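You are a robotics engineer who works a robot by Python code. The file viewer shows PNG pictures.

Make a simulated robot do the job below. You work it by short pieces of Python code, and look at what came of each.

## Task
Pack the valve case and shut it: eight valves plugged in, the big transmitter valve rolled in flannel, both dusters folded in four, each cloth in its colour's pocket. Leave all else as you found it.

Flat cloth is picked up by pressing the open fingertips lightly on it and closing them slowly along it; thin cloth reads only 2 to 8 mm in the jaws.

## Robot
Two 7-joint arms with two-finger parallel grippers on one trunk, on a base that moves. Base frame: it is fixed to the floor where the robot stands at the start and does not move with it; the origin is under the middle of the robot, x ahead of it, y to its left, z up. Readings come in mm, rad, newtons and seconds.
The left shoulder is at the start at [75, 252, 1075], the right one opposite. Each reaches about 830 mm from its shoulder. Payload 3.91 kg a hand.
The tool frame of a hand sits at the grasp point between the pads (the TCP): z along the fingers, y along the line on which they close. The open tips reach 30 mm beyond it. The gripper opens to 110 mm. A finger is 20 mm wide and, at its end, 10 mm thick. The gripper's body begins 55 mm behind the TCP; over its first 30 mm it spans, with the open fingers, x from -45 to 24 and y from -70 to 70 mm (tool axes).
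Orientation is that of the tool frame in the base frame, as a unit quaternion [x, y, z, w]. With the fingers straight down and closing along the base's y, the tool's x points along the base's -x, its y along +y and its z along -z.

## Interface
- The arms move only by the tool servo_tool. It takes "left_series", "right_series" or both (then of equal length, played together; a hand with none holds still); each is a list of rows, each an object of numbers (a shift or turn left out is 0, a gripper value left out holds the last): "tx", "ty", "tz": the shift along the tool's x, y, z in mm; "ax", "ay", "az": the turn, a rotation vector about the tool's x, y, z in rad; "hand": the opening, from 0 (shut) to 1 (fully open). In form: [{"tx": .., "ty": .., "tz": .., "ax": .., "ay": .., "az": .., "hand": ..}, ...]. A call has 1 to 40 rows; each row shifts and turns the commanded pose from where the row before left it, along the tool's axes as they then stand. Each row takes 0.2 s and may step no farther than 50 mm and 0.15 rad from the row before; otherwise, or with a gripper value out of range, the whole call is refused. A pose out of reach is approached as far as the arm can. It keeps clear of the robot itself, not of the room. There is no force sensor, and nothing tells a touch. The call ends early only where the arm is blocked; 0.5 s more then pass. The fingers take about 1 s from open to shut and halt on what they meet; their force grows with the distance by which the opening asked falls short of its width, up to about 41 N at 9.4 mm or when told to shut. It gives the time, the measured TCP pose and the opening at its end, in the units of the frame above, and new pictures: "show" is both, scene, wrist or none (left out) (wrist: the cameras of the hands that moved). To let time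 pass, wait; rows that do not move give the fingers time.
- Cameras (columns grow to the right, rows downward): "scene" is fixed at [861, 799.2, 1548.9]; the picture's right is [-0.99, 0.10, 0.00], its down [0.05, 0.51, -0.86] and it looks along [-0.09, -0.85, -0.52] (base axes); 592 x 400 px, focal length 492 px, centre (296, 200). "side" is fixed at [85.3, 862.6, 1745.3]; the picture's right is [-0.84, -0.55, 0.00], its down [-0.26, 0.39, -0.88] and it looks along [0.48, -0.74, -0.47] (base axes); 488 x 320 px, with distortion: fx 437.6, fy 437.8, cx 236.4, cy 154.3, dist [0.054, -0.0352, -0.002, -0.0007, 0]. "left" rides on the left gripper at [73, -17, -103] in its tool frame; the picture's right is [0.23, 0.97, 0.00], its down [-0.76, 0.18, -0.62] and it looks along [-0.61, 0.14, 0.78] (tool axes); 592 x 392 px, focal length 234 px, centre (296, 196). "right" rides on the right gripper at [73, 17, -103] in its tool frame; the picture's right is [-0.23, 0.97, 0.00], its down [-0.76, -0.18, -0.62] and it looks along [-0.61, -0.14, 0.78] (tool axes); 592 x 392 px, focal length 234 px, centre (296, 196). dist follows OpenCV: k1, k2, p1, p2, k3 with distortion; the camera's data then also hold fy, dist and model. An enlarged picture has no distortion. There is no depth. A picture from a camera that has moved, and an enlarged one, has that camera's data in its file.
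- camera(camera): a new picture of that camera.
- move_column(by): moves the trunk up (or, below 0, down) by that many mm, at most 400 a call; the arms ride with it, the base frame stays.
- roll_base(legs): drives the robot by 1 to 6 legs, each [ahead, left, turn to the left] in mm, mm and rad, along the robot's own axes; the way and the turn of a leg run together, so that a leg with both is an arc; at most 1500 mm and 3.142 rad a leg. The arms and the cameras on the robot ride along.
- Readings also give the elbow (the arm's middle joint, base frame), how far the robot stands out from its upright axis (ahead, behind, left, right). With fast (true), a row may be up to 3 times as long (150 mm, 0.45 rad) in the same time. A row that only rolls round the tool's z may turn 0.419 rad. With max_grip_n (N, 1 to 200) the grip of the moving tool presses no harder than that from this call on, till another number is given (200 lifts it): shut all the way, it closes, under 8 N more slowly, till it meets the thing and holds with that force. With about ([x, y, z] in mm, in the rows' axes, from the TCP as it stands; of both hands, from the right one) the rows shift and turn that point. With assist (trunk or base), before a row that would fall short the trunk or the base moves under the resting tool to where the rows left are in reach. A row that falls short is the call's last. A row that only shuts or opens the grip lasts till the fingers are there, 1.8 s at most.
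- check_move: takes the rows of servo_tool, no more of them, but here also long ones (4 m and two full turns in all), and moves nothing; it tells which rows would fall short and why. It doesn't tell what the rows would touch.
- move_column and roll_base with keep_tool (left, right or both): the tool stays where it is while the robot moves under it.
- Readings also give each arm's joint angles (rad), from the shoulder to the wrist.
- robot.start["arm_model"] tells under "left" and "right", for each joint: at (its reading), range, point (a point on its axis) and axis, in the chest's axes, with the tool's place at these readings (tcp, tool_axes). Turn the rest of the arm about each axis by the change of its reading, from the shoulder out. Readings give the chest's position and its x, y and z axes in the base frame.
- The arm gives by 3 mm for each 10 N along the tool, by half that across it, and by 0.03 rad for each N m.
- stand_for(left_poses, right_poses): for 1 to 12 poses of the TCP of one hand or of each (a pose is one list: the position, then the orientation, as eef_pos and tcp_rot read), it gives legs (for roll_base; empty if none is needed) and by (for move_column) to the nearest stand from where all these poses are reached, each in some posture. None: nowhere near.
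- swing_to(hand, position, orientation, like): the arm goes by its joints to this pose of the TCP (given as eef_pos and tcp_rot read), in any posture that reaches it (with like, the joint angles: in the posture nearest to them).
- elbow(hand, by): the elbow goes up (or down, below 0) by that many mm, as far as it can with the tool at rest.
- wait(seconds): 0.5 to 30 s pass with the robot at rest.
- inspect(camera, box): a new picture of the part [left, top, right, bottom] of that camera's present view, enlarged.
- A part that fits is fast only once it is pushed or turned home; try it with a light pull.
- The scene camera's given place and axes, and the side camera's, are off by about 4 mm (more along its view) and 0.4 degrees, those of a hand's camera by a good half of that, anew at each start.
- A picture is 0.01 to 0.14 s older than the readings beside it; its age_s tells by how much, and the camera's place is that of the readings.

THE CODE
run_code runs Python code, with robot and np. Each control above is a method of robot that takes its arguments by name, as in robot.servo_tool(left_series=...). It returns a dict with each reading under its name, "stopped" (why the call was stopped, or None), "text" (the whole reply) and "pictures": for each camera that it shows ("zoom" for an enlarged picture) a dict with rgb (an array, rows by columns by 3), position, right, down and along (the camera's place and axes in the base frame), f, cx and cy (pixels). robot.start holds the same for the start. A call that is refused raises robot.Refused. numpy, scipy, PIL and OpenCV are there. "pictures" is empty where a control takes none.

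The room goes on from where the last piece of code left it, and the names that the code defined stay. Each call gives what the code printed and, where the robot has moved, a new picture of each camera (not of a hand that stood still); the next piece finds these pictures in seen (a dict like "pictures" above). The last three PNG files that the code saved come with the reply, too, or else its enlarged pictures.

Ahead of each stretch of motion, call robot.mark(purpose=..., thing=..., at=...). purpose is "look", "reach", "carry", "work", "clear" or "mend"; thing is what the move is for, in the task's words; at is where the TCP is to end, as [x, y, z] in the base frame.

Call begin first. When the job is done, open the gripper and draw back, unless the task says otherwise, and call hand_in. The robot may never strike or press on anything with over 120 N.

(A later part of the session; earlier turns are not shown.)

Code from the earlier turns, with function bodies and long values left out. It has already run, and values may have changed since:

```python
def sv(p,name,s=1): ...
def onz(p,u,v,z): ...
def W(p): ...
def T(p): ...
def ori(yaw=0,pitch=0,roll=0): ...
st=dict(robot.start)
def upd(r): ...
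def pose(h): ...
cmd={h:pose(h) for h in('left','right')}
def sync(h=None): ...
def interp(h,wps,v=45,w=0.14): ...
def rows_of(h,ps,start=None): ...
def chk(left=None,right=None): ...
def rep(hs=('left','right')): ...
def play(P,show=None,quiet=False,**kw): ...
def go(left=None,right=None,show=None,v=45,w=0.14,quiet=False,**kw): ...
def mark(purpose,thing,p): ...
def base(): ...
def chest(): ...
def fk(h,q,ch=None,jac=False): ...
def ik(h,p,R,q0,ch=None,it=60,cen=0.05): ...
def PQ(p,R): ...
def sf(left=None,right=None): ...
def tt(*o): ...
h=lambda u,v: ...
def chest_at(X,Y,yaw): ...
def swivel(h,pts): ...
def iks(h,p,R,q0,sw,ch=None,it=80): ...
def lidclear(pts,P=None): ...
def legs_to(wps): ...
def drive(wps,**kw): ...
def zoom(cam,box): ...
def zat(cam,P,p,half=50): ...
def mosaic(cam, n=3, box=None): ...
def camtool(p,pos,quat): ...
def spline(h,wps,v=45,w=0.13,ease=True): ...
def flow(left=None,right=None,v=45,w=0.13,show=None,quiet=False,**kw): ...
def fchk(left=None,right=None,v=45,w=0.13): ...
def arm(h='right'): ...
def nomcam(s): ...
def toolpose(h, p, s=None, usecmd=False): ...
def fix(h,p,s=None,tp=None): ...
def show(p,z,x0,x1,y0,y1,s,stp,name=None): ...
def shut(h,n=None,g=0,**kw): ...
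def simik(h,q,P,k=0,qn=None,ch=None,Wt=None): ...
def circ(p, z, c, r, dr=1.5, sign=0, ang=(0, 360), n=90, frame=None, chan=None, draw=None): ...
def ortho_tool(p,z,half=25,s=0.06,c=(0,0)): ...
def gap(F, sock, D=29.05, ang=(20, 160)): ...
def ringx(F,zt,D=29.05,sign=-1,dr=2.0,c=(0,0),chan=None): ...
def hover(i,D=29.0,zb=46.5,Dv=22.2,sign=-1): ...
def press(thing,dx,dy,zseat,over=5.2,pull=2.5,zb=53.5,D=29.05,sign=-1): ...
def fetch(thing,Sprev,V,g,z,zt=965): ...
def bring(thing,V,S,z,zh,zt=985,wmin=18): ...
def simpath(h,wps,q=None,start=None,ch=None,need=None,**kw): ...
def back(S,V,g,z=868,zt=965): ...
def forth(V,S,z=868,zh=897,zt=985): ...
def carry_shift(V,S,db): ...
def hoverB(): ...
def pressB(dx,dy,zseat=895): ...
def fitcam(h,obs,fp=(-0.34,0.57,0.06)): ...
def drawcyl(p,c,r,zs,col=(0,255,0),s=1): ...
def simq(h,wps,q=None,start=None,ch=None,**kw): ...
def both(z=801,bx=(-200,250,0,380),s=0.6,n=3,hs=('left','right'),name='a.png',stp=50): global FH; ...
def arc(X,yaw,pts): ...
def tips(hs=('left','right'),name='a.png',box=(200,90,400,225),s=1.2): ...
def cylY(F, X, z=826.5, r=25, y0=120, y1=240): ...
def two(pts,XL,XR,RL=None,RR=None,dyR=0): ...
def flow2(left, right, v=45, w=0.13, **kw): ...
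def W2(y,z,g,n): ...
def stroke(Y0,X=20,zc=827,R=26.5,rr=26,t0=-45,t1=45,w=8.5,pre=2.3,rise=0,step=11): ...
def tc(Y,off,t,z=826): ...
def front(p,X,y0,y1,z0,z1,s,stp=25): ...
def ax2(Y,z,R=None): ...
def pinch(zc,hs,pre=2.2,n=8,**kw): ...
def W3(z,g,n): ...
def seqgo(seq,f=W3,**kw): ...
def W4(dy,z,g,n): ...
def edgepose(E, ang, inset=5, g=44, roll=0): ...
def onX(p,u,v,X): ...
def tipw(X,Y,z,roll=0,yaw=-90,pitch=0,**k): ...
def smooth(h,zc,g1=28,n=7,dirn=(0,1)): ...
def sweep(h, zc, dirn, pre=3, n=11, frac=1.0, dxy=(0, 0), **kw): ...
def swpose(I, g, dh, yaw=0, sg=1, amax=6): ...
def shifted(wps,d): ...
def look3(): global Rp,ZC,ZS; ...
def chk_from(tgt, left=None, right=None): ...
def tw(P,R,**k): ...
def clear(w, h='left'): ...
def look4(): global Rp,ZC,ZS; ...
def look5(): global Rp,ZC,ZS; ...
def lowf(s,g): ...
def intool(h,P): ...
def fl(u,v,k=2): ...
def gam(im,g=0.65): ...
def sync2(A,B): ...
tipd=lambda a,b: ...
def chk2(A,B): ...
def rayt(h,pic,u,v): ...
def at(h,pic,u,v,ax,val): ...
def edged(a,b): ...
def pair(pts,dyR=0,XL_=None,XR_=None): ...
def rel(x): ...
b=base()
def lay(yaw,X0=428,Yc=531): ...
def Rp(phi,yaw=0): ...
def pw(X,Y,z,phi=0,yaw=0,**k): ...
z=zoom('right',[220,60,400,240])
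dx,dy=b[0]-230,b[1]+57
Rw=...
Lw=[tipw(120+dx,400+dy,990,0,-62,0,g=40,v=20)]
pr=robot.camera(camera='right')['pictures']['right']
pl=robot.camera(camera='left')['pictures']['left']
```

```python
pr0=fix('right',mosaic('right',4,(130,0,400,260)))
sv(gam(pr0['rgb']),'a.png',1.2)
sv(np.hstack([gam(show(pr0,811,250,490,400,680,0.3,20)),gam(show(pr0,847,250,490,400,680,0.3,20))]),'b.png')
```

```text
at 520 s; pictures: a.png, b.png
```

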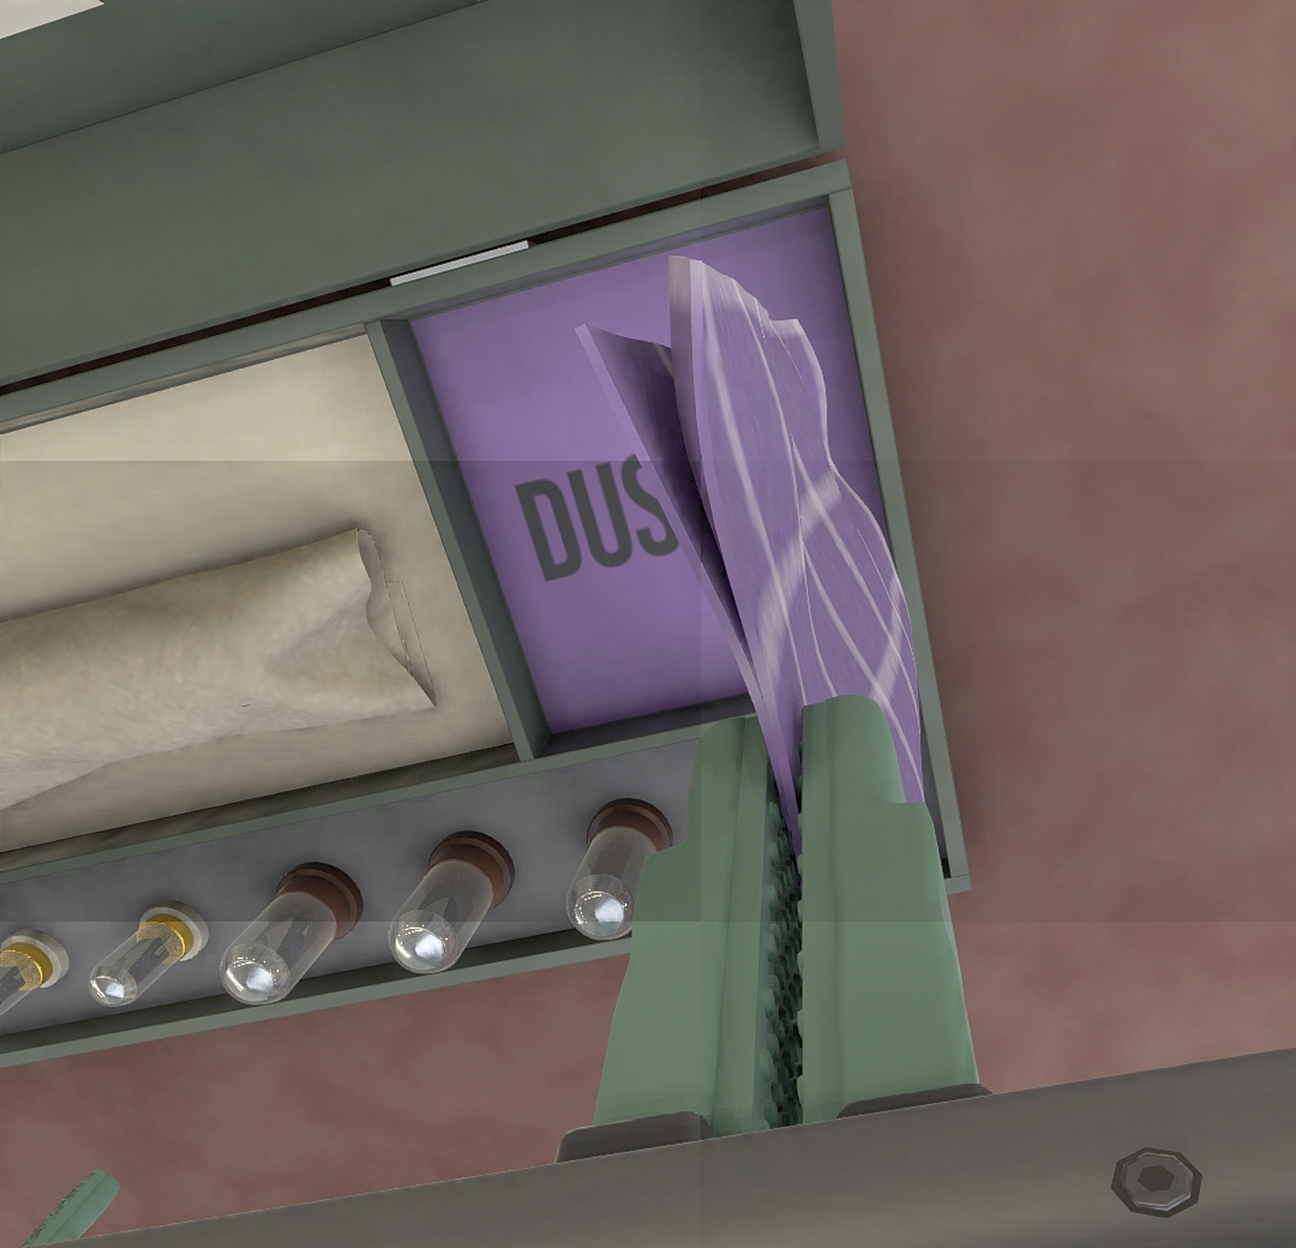

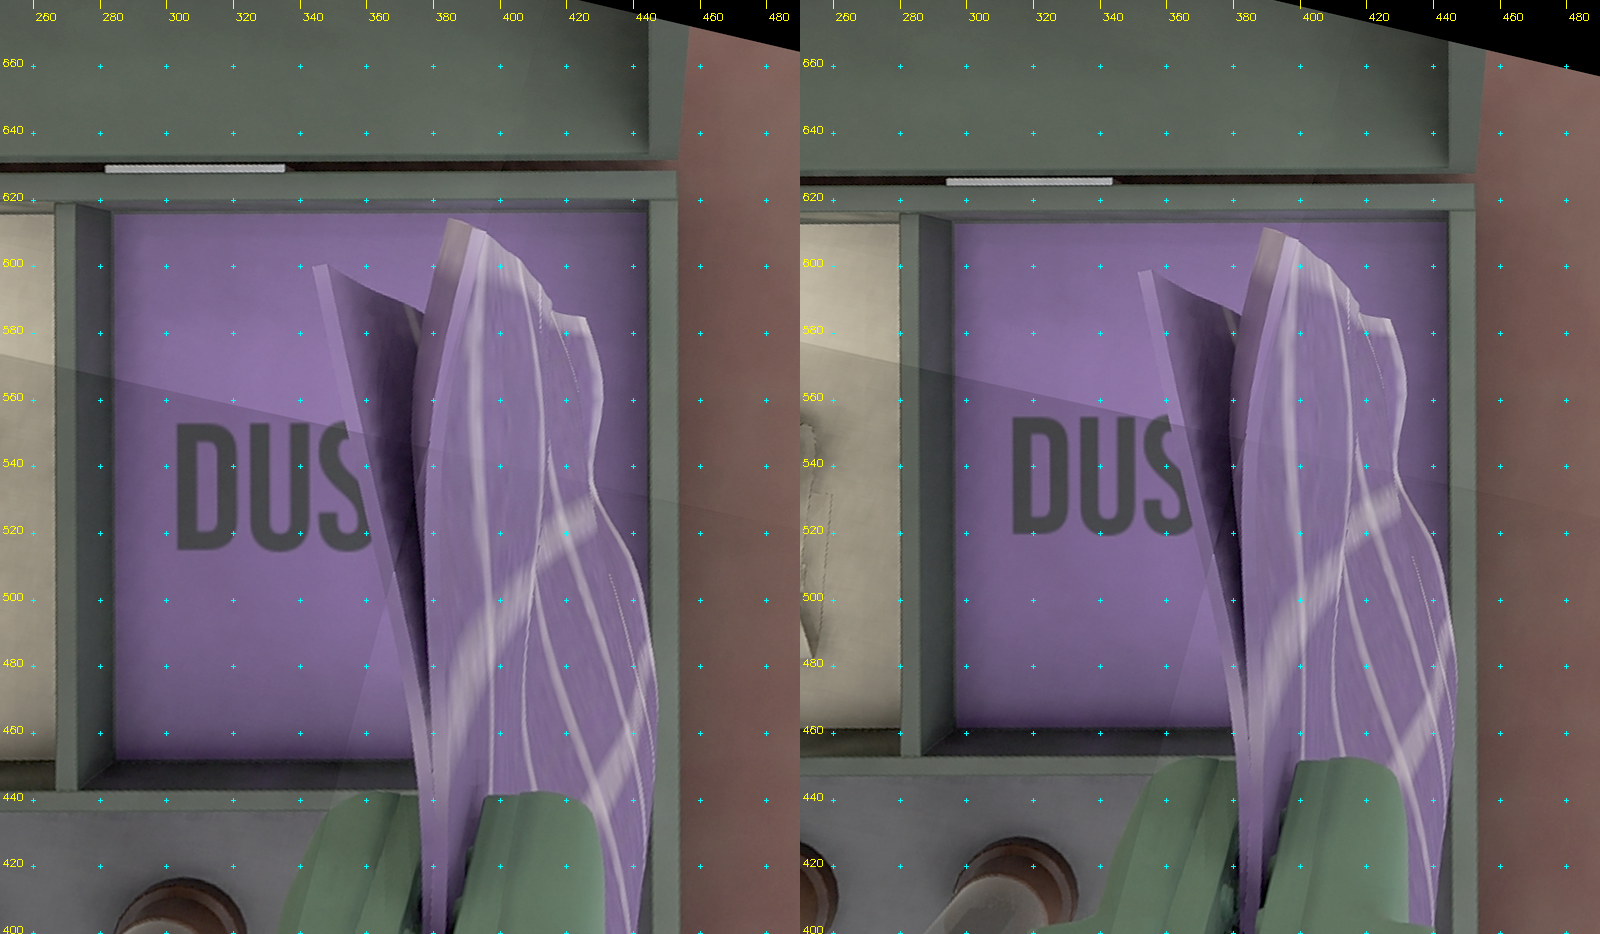

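```python
Rw=[pw(422,533,1088,0,v=14)]
Lw=[tipw(185,385,1030,0,-50,30,g=85,v=25)]
if fchk(left=Lw,right=Rw):
    mark('carry','purple duster',Rw[-1]['p'])
    flow(left=Lw,right=Rw)
    pr=fix('right',mosaic('right',4,(130,0,400,260)));pl=fix('left',mosaic('left',4,(150,0,450,260)))
    sv(np.hstack([gam(pl['rgb']),gam(pr['rgb'])]),'a.png',0.85)
```

```text
6 rows: every row is in reach
t 522.4
left [ 174.9  374.5 1054.6] err [ 1.4 -0.9 -1.4] rot err [ 0.   0.2 -0.2] open 84.6 q [2.17, 0.58, -2.04, 2.1, 1.34, -0.78, 0.76] elb [-179.7  237.9 1328.7]
right [ 423.1  526.8 1118.5] err [ 1.1 -1.   1. ] rot err [0.2 0.2 0.2] open 2.6 q [2.28, 0.43, -2.17, 1.34, -1.17, 1.2, 0.75] elb [ 603.1  246.1 1364.2]
at 522 s; pictures: scene, right, left, side, a.png
```

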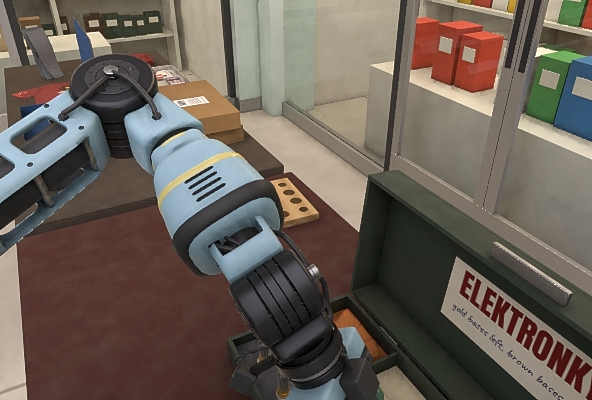

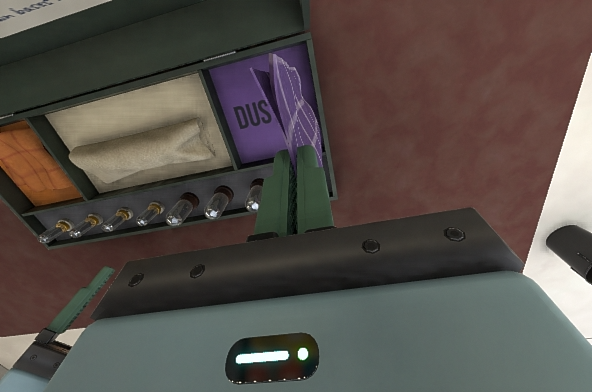

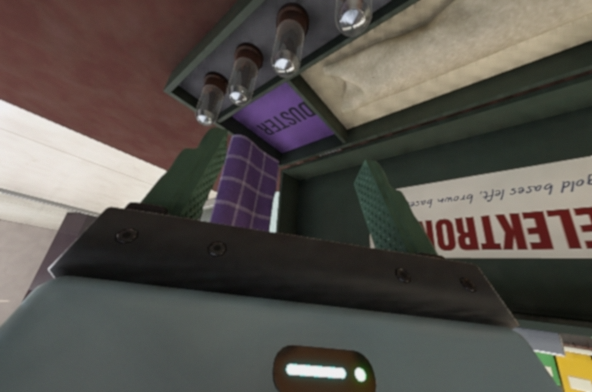

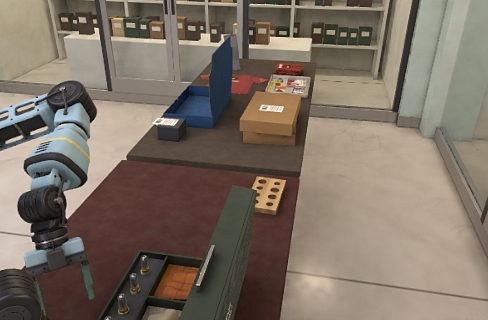

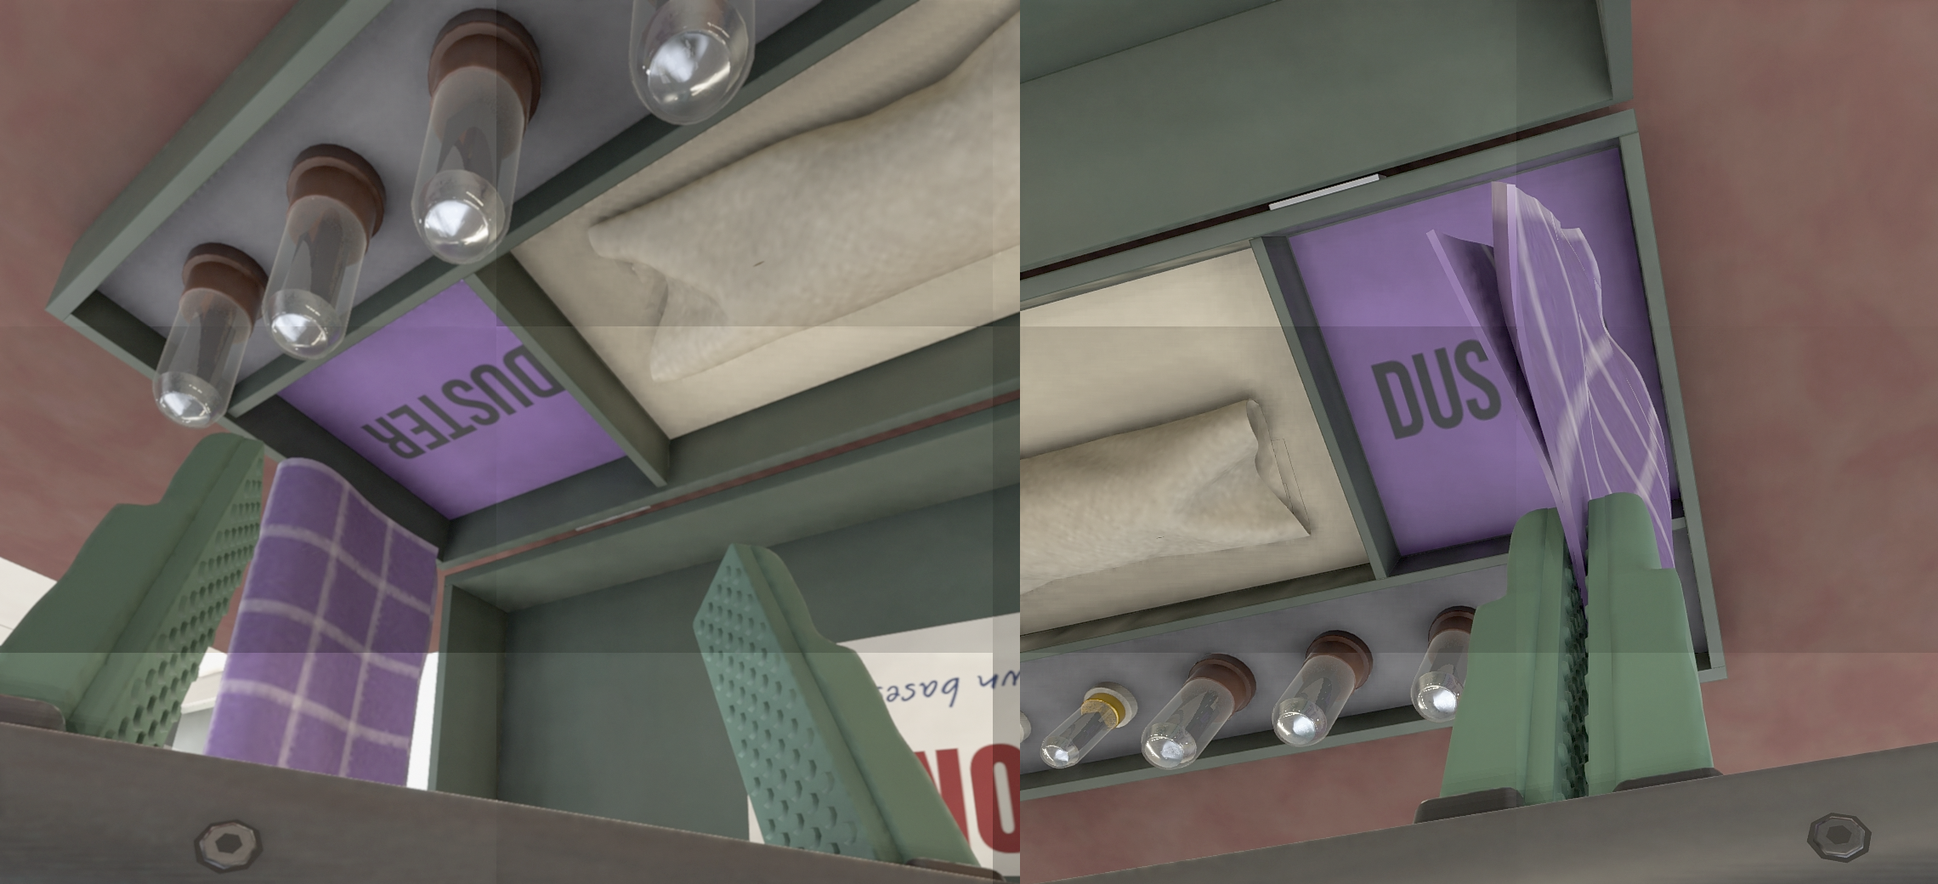

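```python
k=1/0.85
print(tt((pl,437*k,548*k),(pr,562*k,228*k)),tt((pl,437*k,548*k),(pr,548*k,229*k)))
for z in(855,861,867):
    print(z,[np.round(T(onz(pl,u*k,v*k,z))[:2]).tolist() for u,v in[(279,462),(300,458),(330,468),(350,486),(392,522),(437,548)]])
    print('  R',[np.round(T(onz(pr,u*k,v*k,z))[:2]).tolist() for u,v in[(548,229),(562,228),(582,280),(586,325),(625,380),(650,450)]])
print('pocket corner check',tt((pl,452*k,519*k),(pr,599*k,149*k)),tt((pl,463*k,280*k),(pr,383*k,557*k)),T(onz(pl,276*k,397*k,811)),T(onz(pl,452*k,519*k,811)))
z=zoom('left',[205,105,305,205]);sv(gam(z['rgb']),'a.png',1.5)
```

```text
(array([423.7, 588.1, 853.5]), [0.3, 0.3]) (array([419.5, 587.3, 855.7]), [2.5, 2.5])
855 [[438.0, 477.0], [425.0, 480.0], [417.0, 495.0], [420.0, 512.0], [426.0, 550.0], [422.0, 586.0]]
  R [[418.0, 589.0], [424.0, 588.0], [428.0, 567.0], [426.0, 550.0], [438.0, 523.0], [444.0, 490.0]]
861 [[430.0, 472.0], [417.0, 476.0], [410.0, 490.0], [413.0, 507.0], [418.0, 544.0], [414.0, 579.0]]
  R [[418.0, 589.0], [424.0, 588.0], [428.0, 568.0], [426.0, 550.0], [438.0, 524.0], [444.0, 491.0]]
867 [[422.0, 468.0], [410.0, 471.0], [402.0, 485.0], [405.0, 501.0], [410.0, 538.0], [407.0, 572.0]]
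  R [[419.0, 589.0], [424.0, 588.0], [428.0, 568.0], [426.0, 551.0], [438.0, 525.0], [444.0, 493.0]]
pocket corner check (array([444.4, 615.9, 809.3]), [0.4, 0.4]) (array([292.5, 456.9, 829.1]), [0.1, 0.1]) [448.  469.9 811. ] [442.2 614.2 811. ]
at 522 s; pictures: a.png
```

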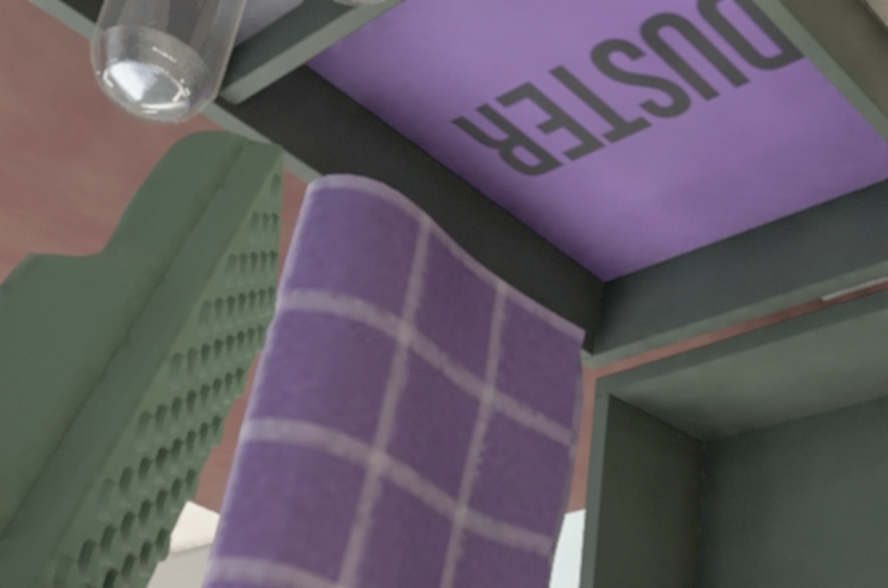

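```python
Yc=535
Rw=[pw(416,Yc,1072,0,v=9),pw(420,Yc,1056,0,v=8),pw(428,Yc,1049,0,v=6),pw(428,Yc,1045,0,n=2),pw(409,Yc,1038,-3,v=9),pw(381,Yc,1020,-6,v=12),pw(343,Yc,986,-10,v=14)]
if fchk(right=Rw):
    mark('carry','purple duster',Rw[-1]['p'])
    flow(right=Rw)
def look2(n=4,s=0.85):
    global pl,pr
    pr=fix('right',mosaic('right',n,(170,0,470,260)));pl=fix('left',mosaic('left',n,(170,30,410,260)))
    a=gam(pl['rgb']);c=gam(pr['rgb']);a=np.vstack([a,np.zeros((c.shape[0]-a.shape[0],a.shape[1],3),np.uint8)])
    sv(np.hstack([a,c]),'a.png',s)
look2()
```

```text
17 rows: every row is in reach
t 526.2
right [ 339.   529.2 1016.9] err [ 1.2 -0.6  1.8] rot err [-0.   0.1  0.2] open 2.6 q [2.07, 0.14, -2.19, 1.19, -1.33, 1.19, 0.94] elb [ 509.3  285.6 1308. ]
at 526 s; pictures: scene, right, side, a.png
```

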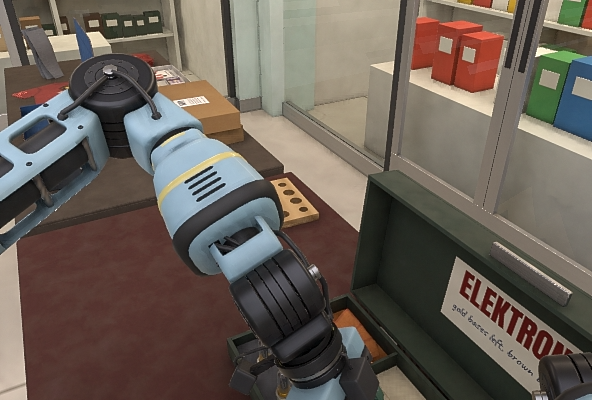

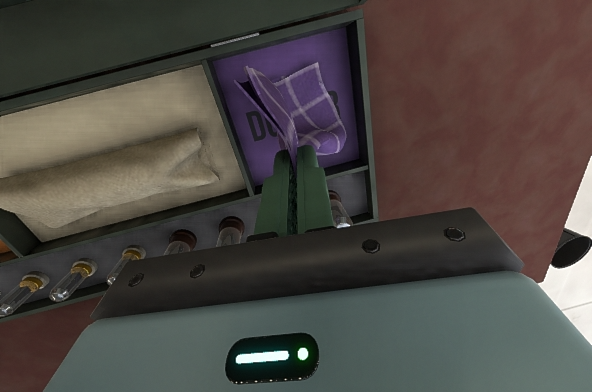

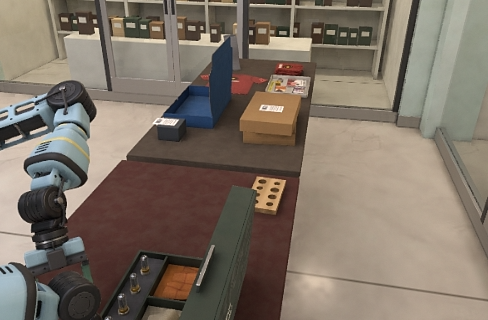

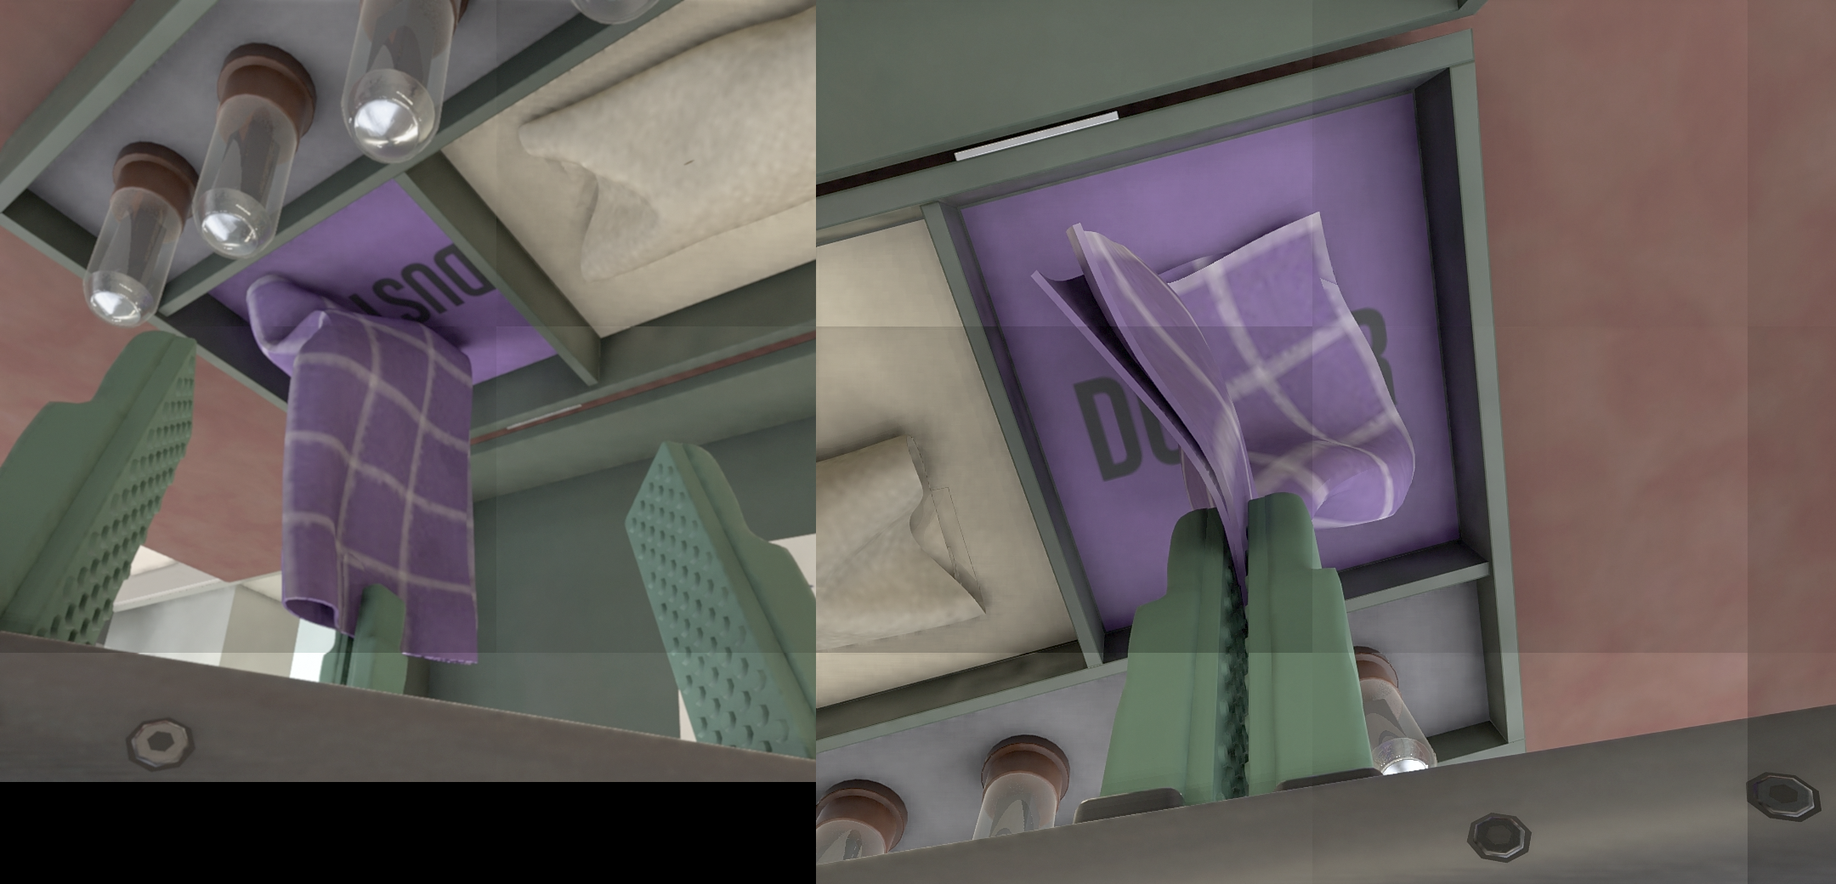

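```python
sv(gam(show(pr,816,260,470,430,640,0.25,20)),'a.png')
z=zoom('left',[225,95,325,195]);sv(gam(z['rgb']),'b.png',1.5)
```

```text
at 526 s; pictures: a.png, b.png
```

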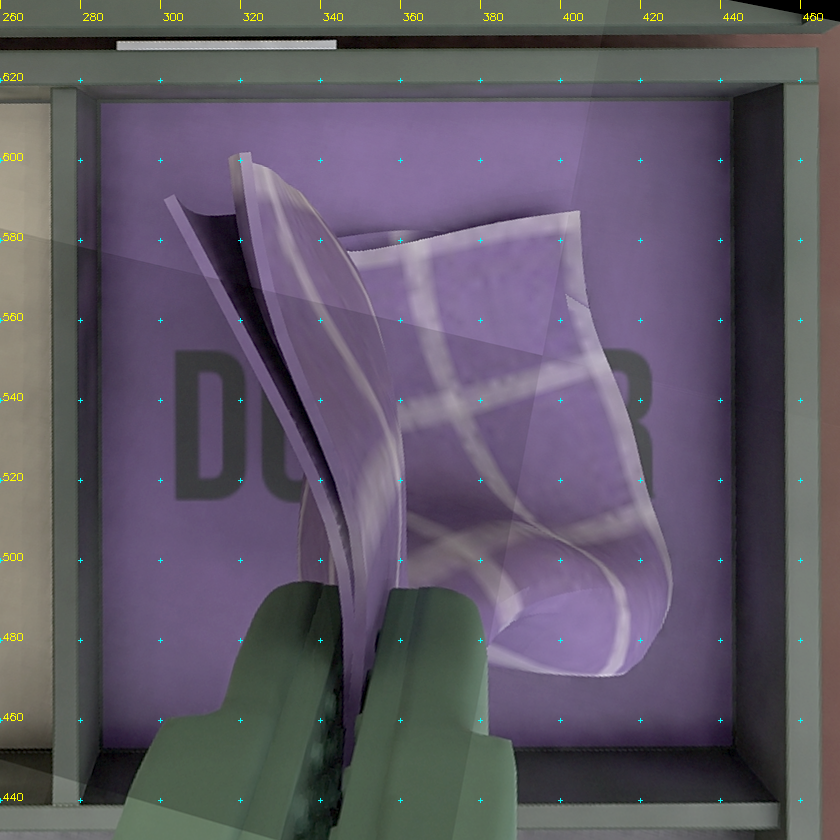

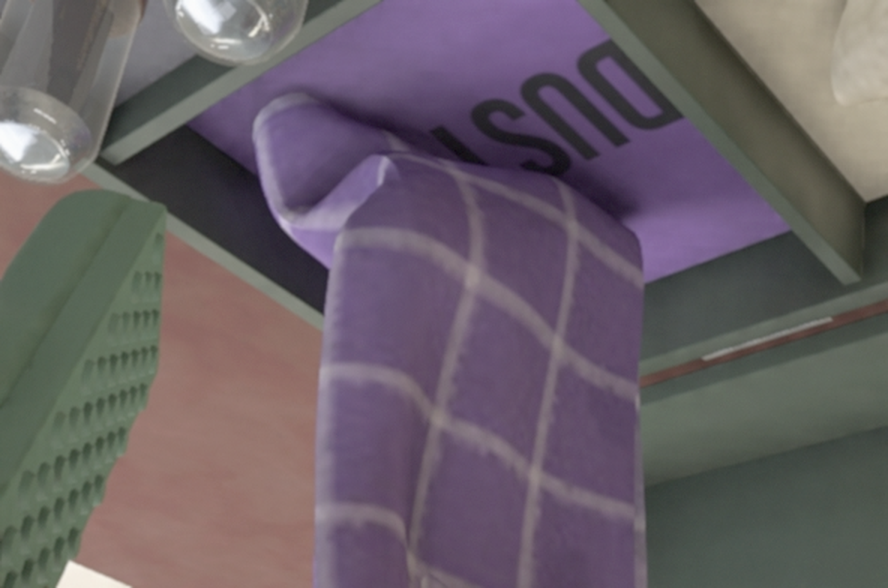

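```python
Yc=539
Rw=[pw(385,Yc-2,1024,-4,-3,v=16),pw(420,Yc,1046,0,-8,v=14),pw(441,Yc,1052,0,-11,v=9),pw(441,Yc,1051,0,-11,n=2)]
if fchk(right=Rw):
    mark('mend','purple duster',Rw[-1]['p'])
    flow(right=Rw)
look2()
```

```text
12 rows: every row is in reach
t 529.1
right [ 440.9  532.2 1081.5] err [ 0.9 -1.7  1. ] rot err [-0.2 -0.2  0.1] open 2.6 q [2.21, 0.45, -2.17, 1.32, -1.25, 1.18, 0.94] elb [ 609.3  255.9 1343.9]
at 529 s; pictures: scene, right, side, a.png
```

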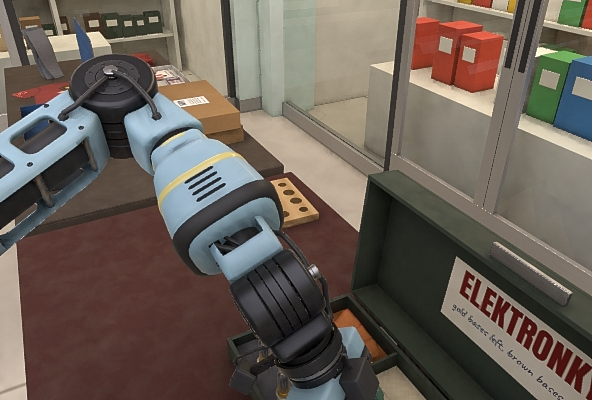

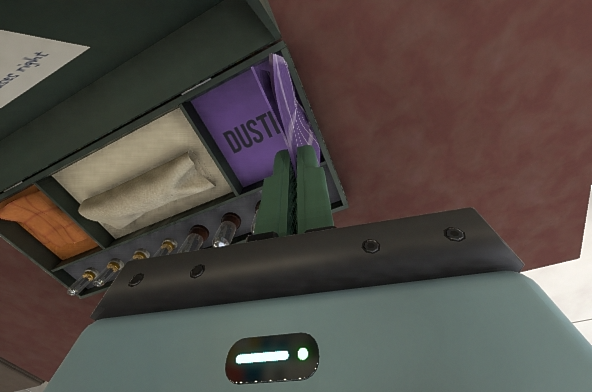

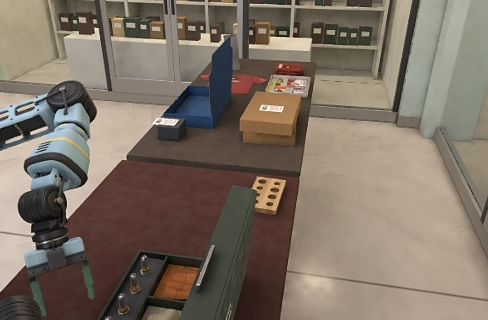

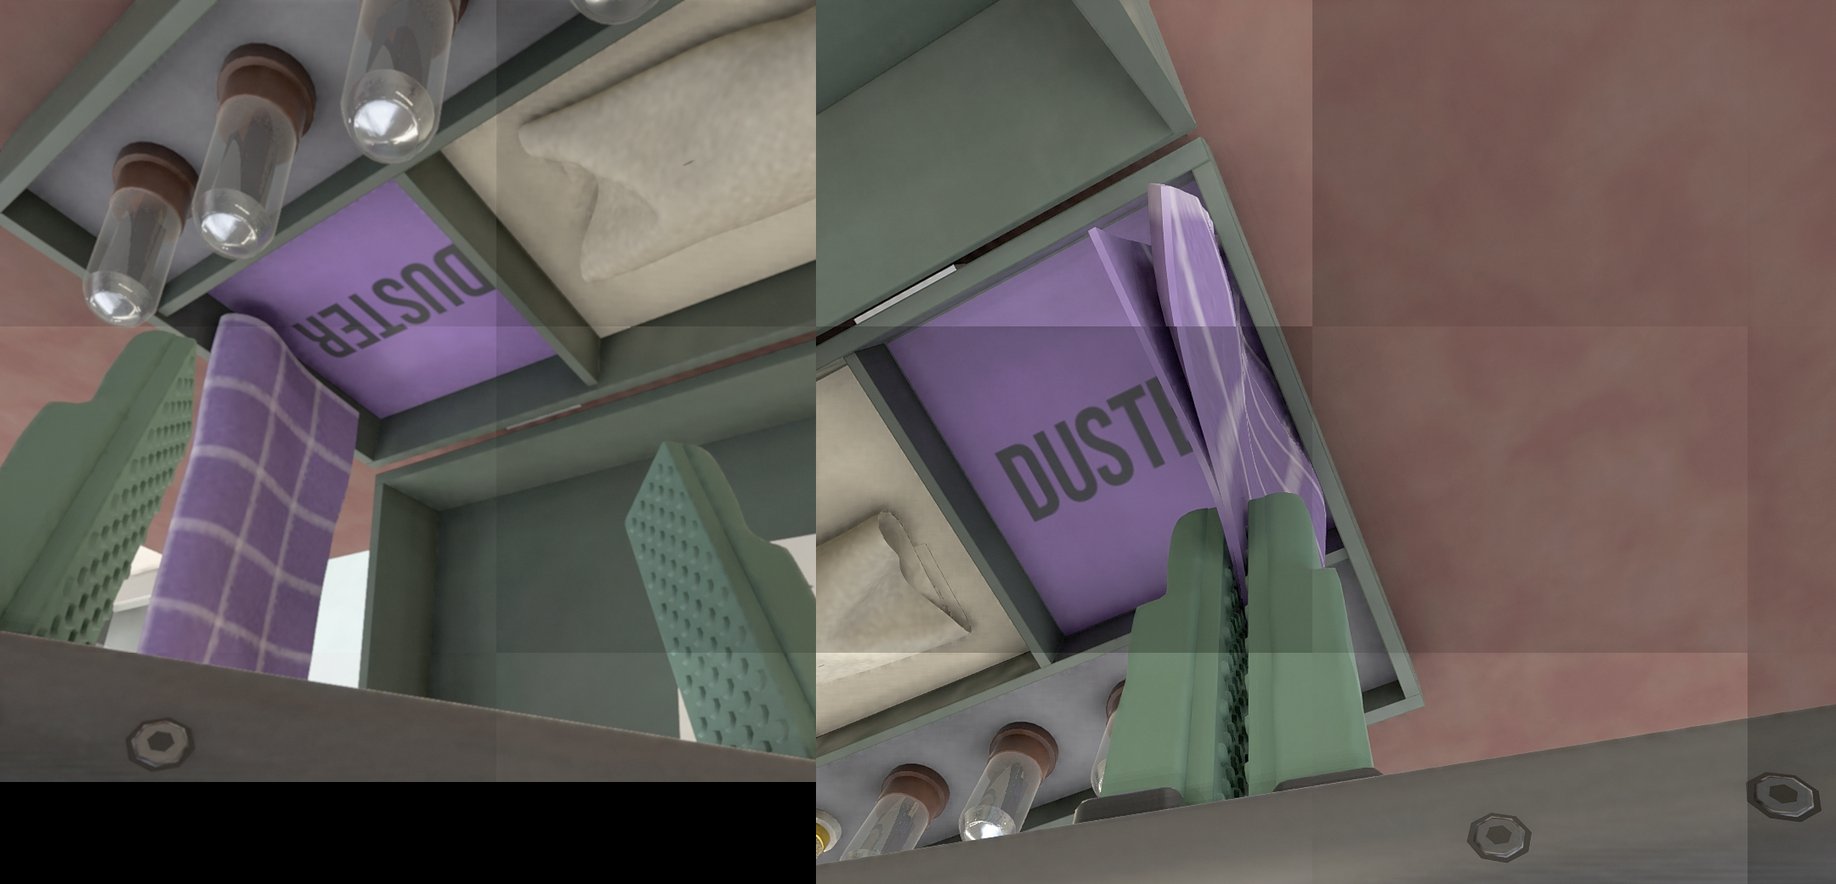

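```python
for X in(434,438,442): print(X,onX(pl,358*k,412*k,X),onX(pl,292*k,355*k,X))
for X in(418,425,432): print(X,onX(pl,235*k,314*k,X),onX(pl,220*k,320*k,X))
print(tt((pl,358*k,412*k),(pr,398*k,222*k)))
z=zoom('right',[255,40,325,130]);sv(gam(z['rgb']),'b.png',1.5)
```

```text
434 [434.  584.  827.3] [434.  524.9 821.4]
438 [438.  587.5 824. ] [438.  527.8 818. ]
442 [442.  591.  820.6] [442.  530.6 814.6]
418 [418.  472.7 835.5] [418.  465.2 844.8]
425 [425.  476.7 829.5] [425.  469.  839.1]
432 [432.  480.8 823.6] [432.  472.9 833.3]
(array([445.3, 596.5, 817. ]), [1.9, 1.9])
at 529 s; pictures: b.png
```

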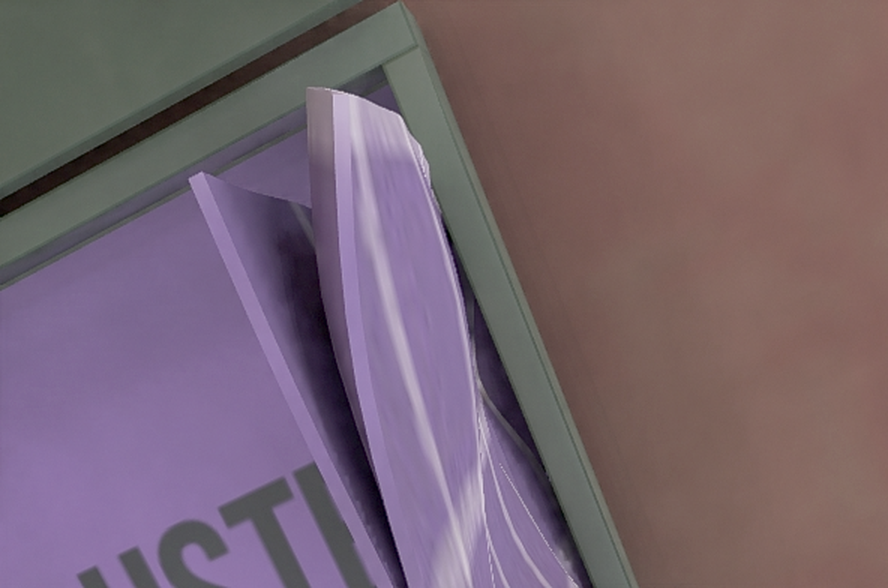

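```python
Rw=[pw(440,Yc,1040,0,-11,v=6),pw(432,Yc,1034,-1,-12,v=6),pw(417,Yc,1026,-3,-12,v=8),pw(392,Yc,1005,-6,-12,v=10),pw(354,Yc,968,-10,-11,v=13),pw(316,Yc,931,-14,-8,v=13)]
if fchk(right=Rw):
    mark('carry','purple duster',Rw[-1]['p'])
    flow(right=Rw)
look2()
sv(gam(show(pr,816,260,470,430,640,0.25,20)),'b.png')
```

```text
19 rows: every row is in reach
t 533.7
right [309.3 534.4 960.7] err [ 1.1 -0.5  1. ] rot err [-0.1  0.2  0. ] open 2.6 q [1.91, -0.02, -2.18, 0.95, -1.38, 1.27, 1.05] elb [ 456.6  294.6 1255. ]
at 534 s; pictures: scene, right, side, a.png, b.png
```

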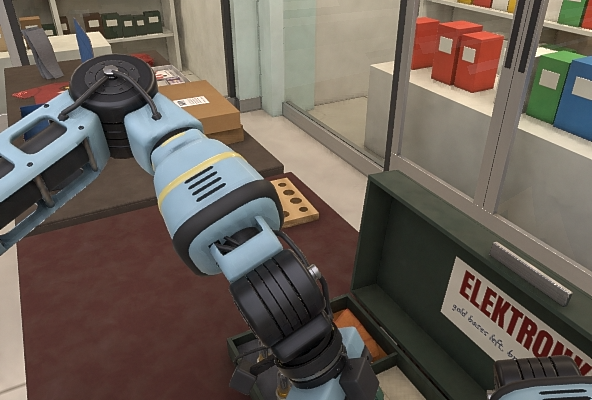

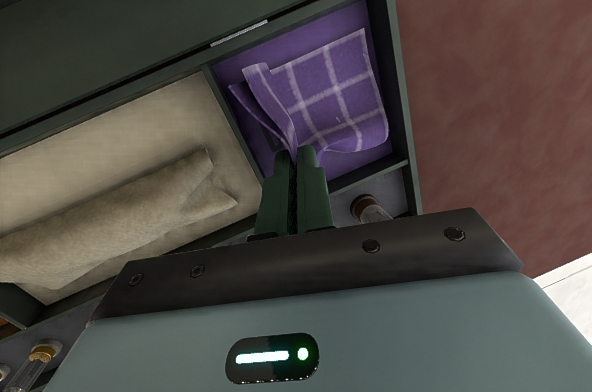

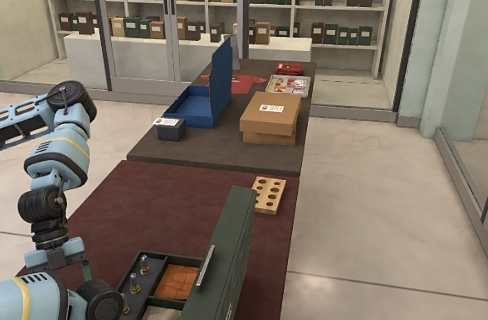

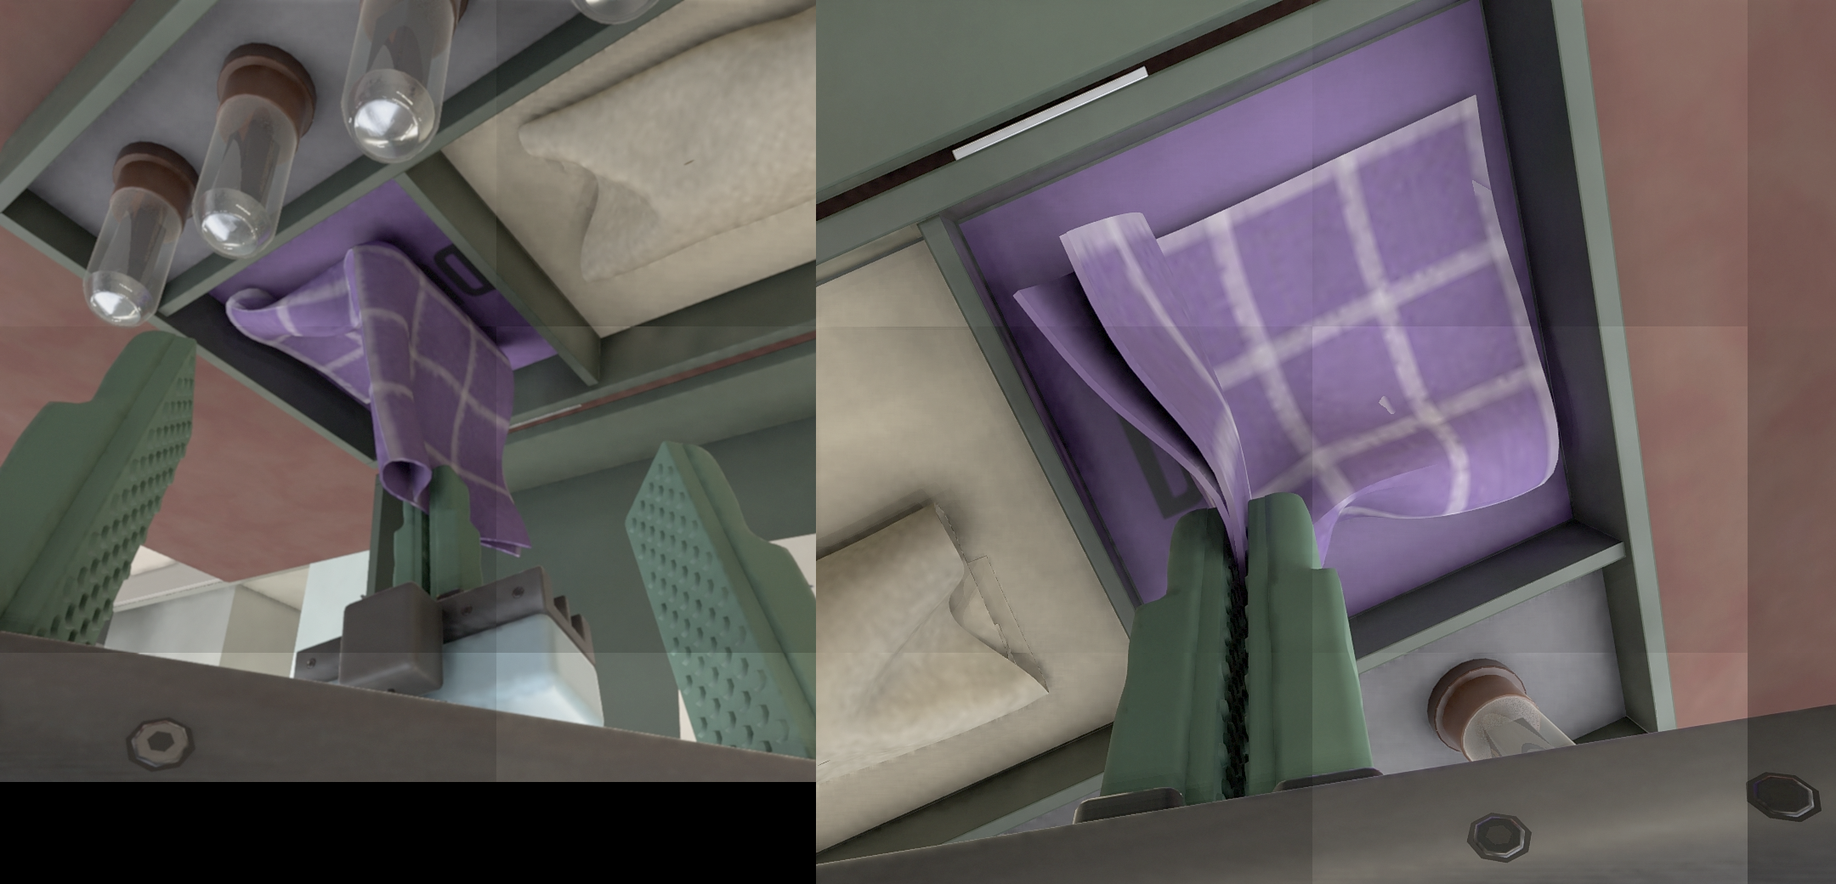

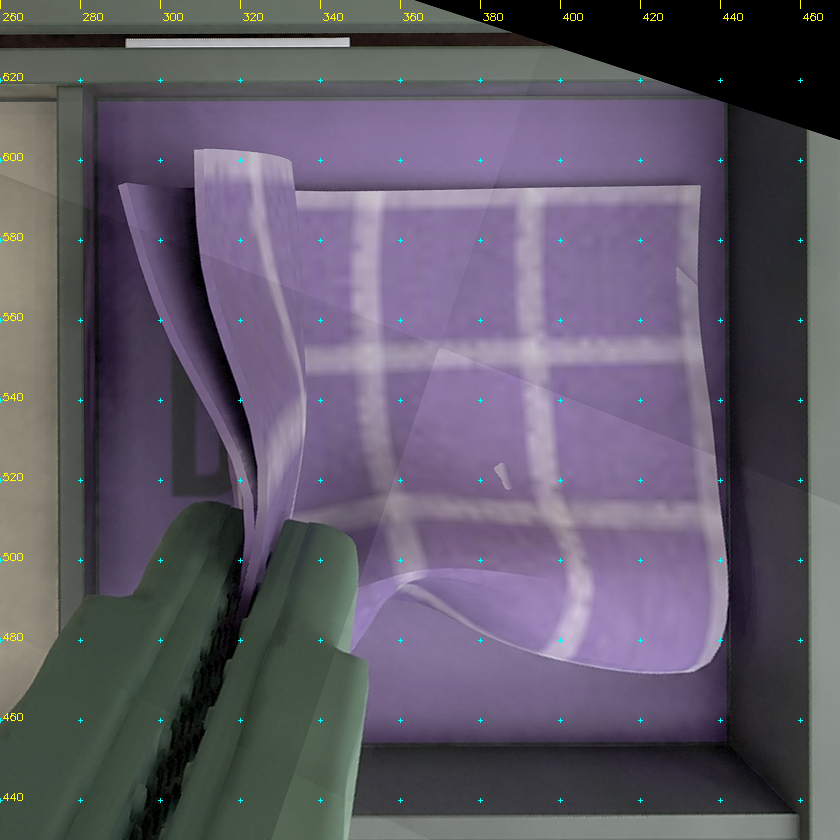

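```python
Yc=537
Rw=[pw(292,Yc,908,-16,-4,v=12),pw(277,Yc,897,-12,0,v=10),pw(308,Yc-1,899,8,0,v=12),pw(346,Yc-2,890,26,0,v=13),pw(381,Yc-2,871,34,0,v=12)]
if fchk(right=Rw):
    mark('work','purple duster',Rw[-1]['p'])
    flow(right=Rw)
look2()
sv(gam(show(pr,820,260,470,430,640,0.25,20)),'b.png')
```

```text
17 rows: every row is in reach
t 537.7
right [398.6 528.2 896.5] err [ 1.1 -1.6  1. ] rot err [0.4 0.1 0.3] open 2.6 q [1.58, 0.6, -1.77, 1.19, -1.11, 0.75, 0.37] elb [ 646.3  247.2 1165.4]
at 538 s; pictures: scene, right, side, a.png, b.png
```

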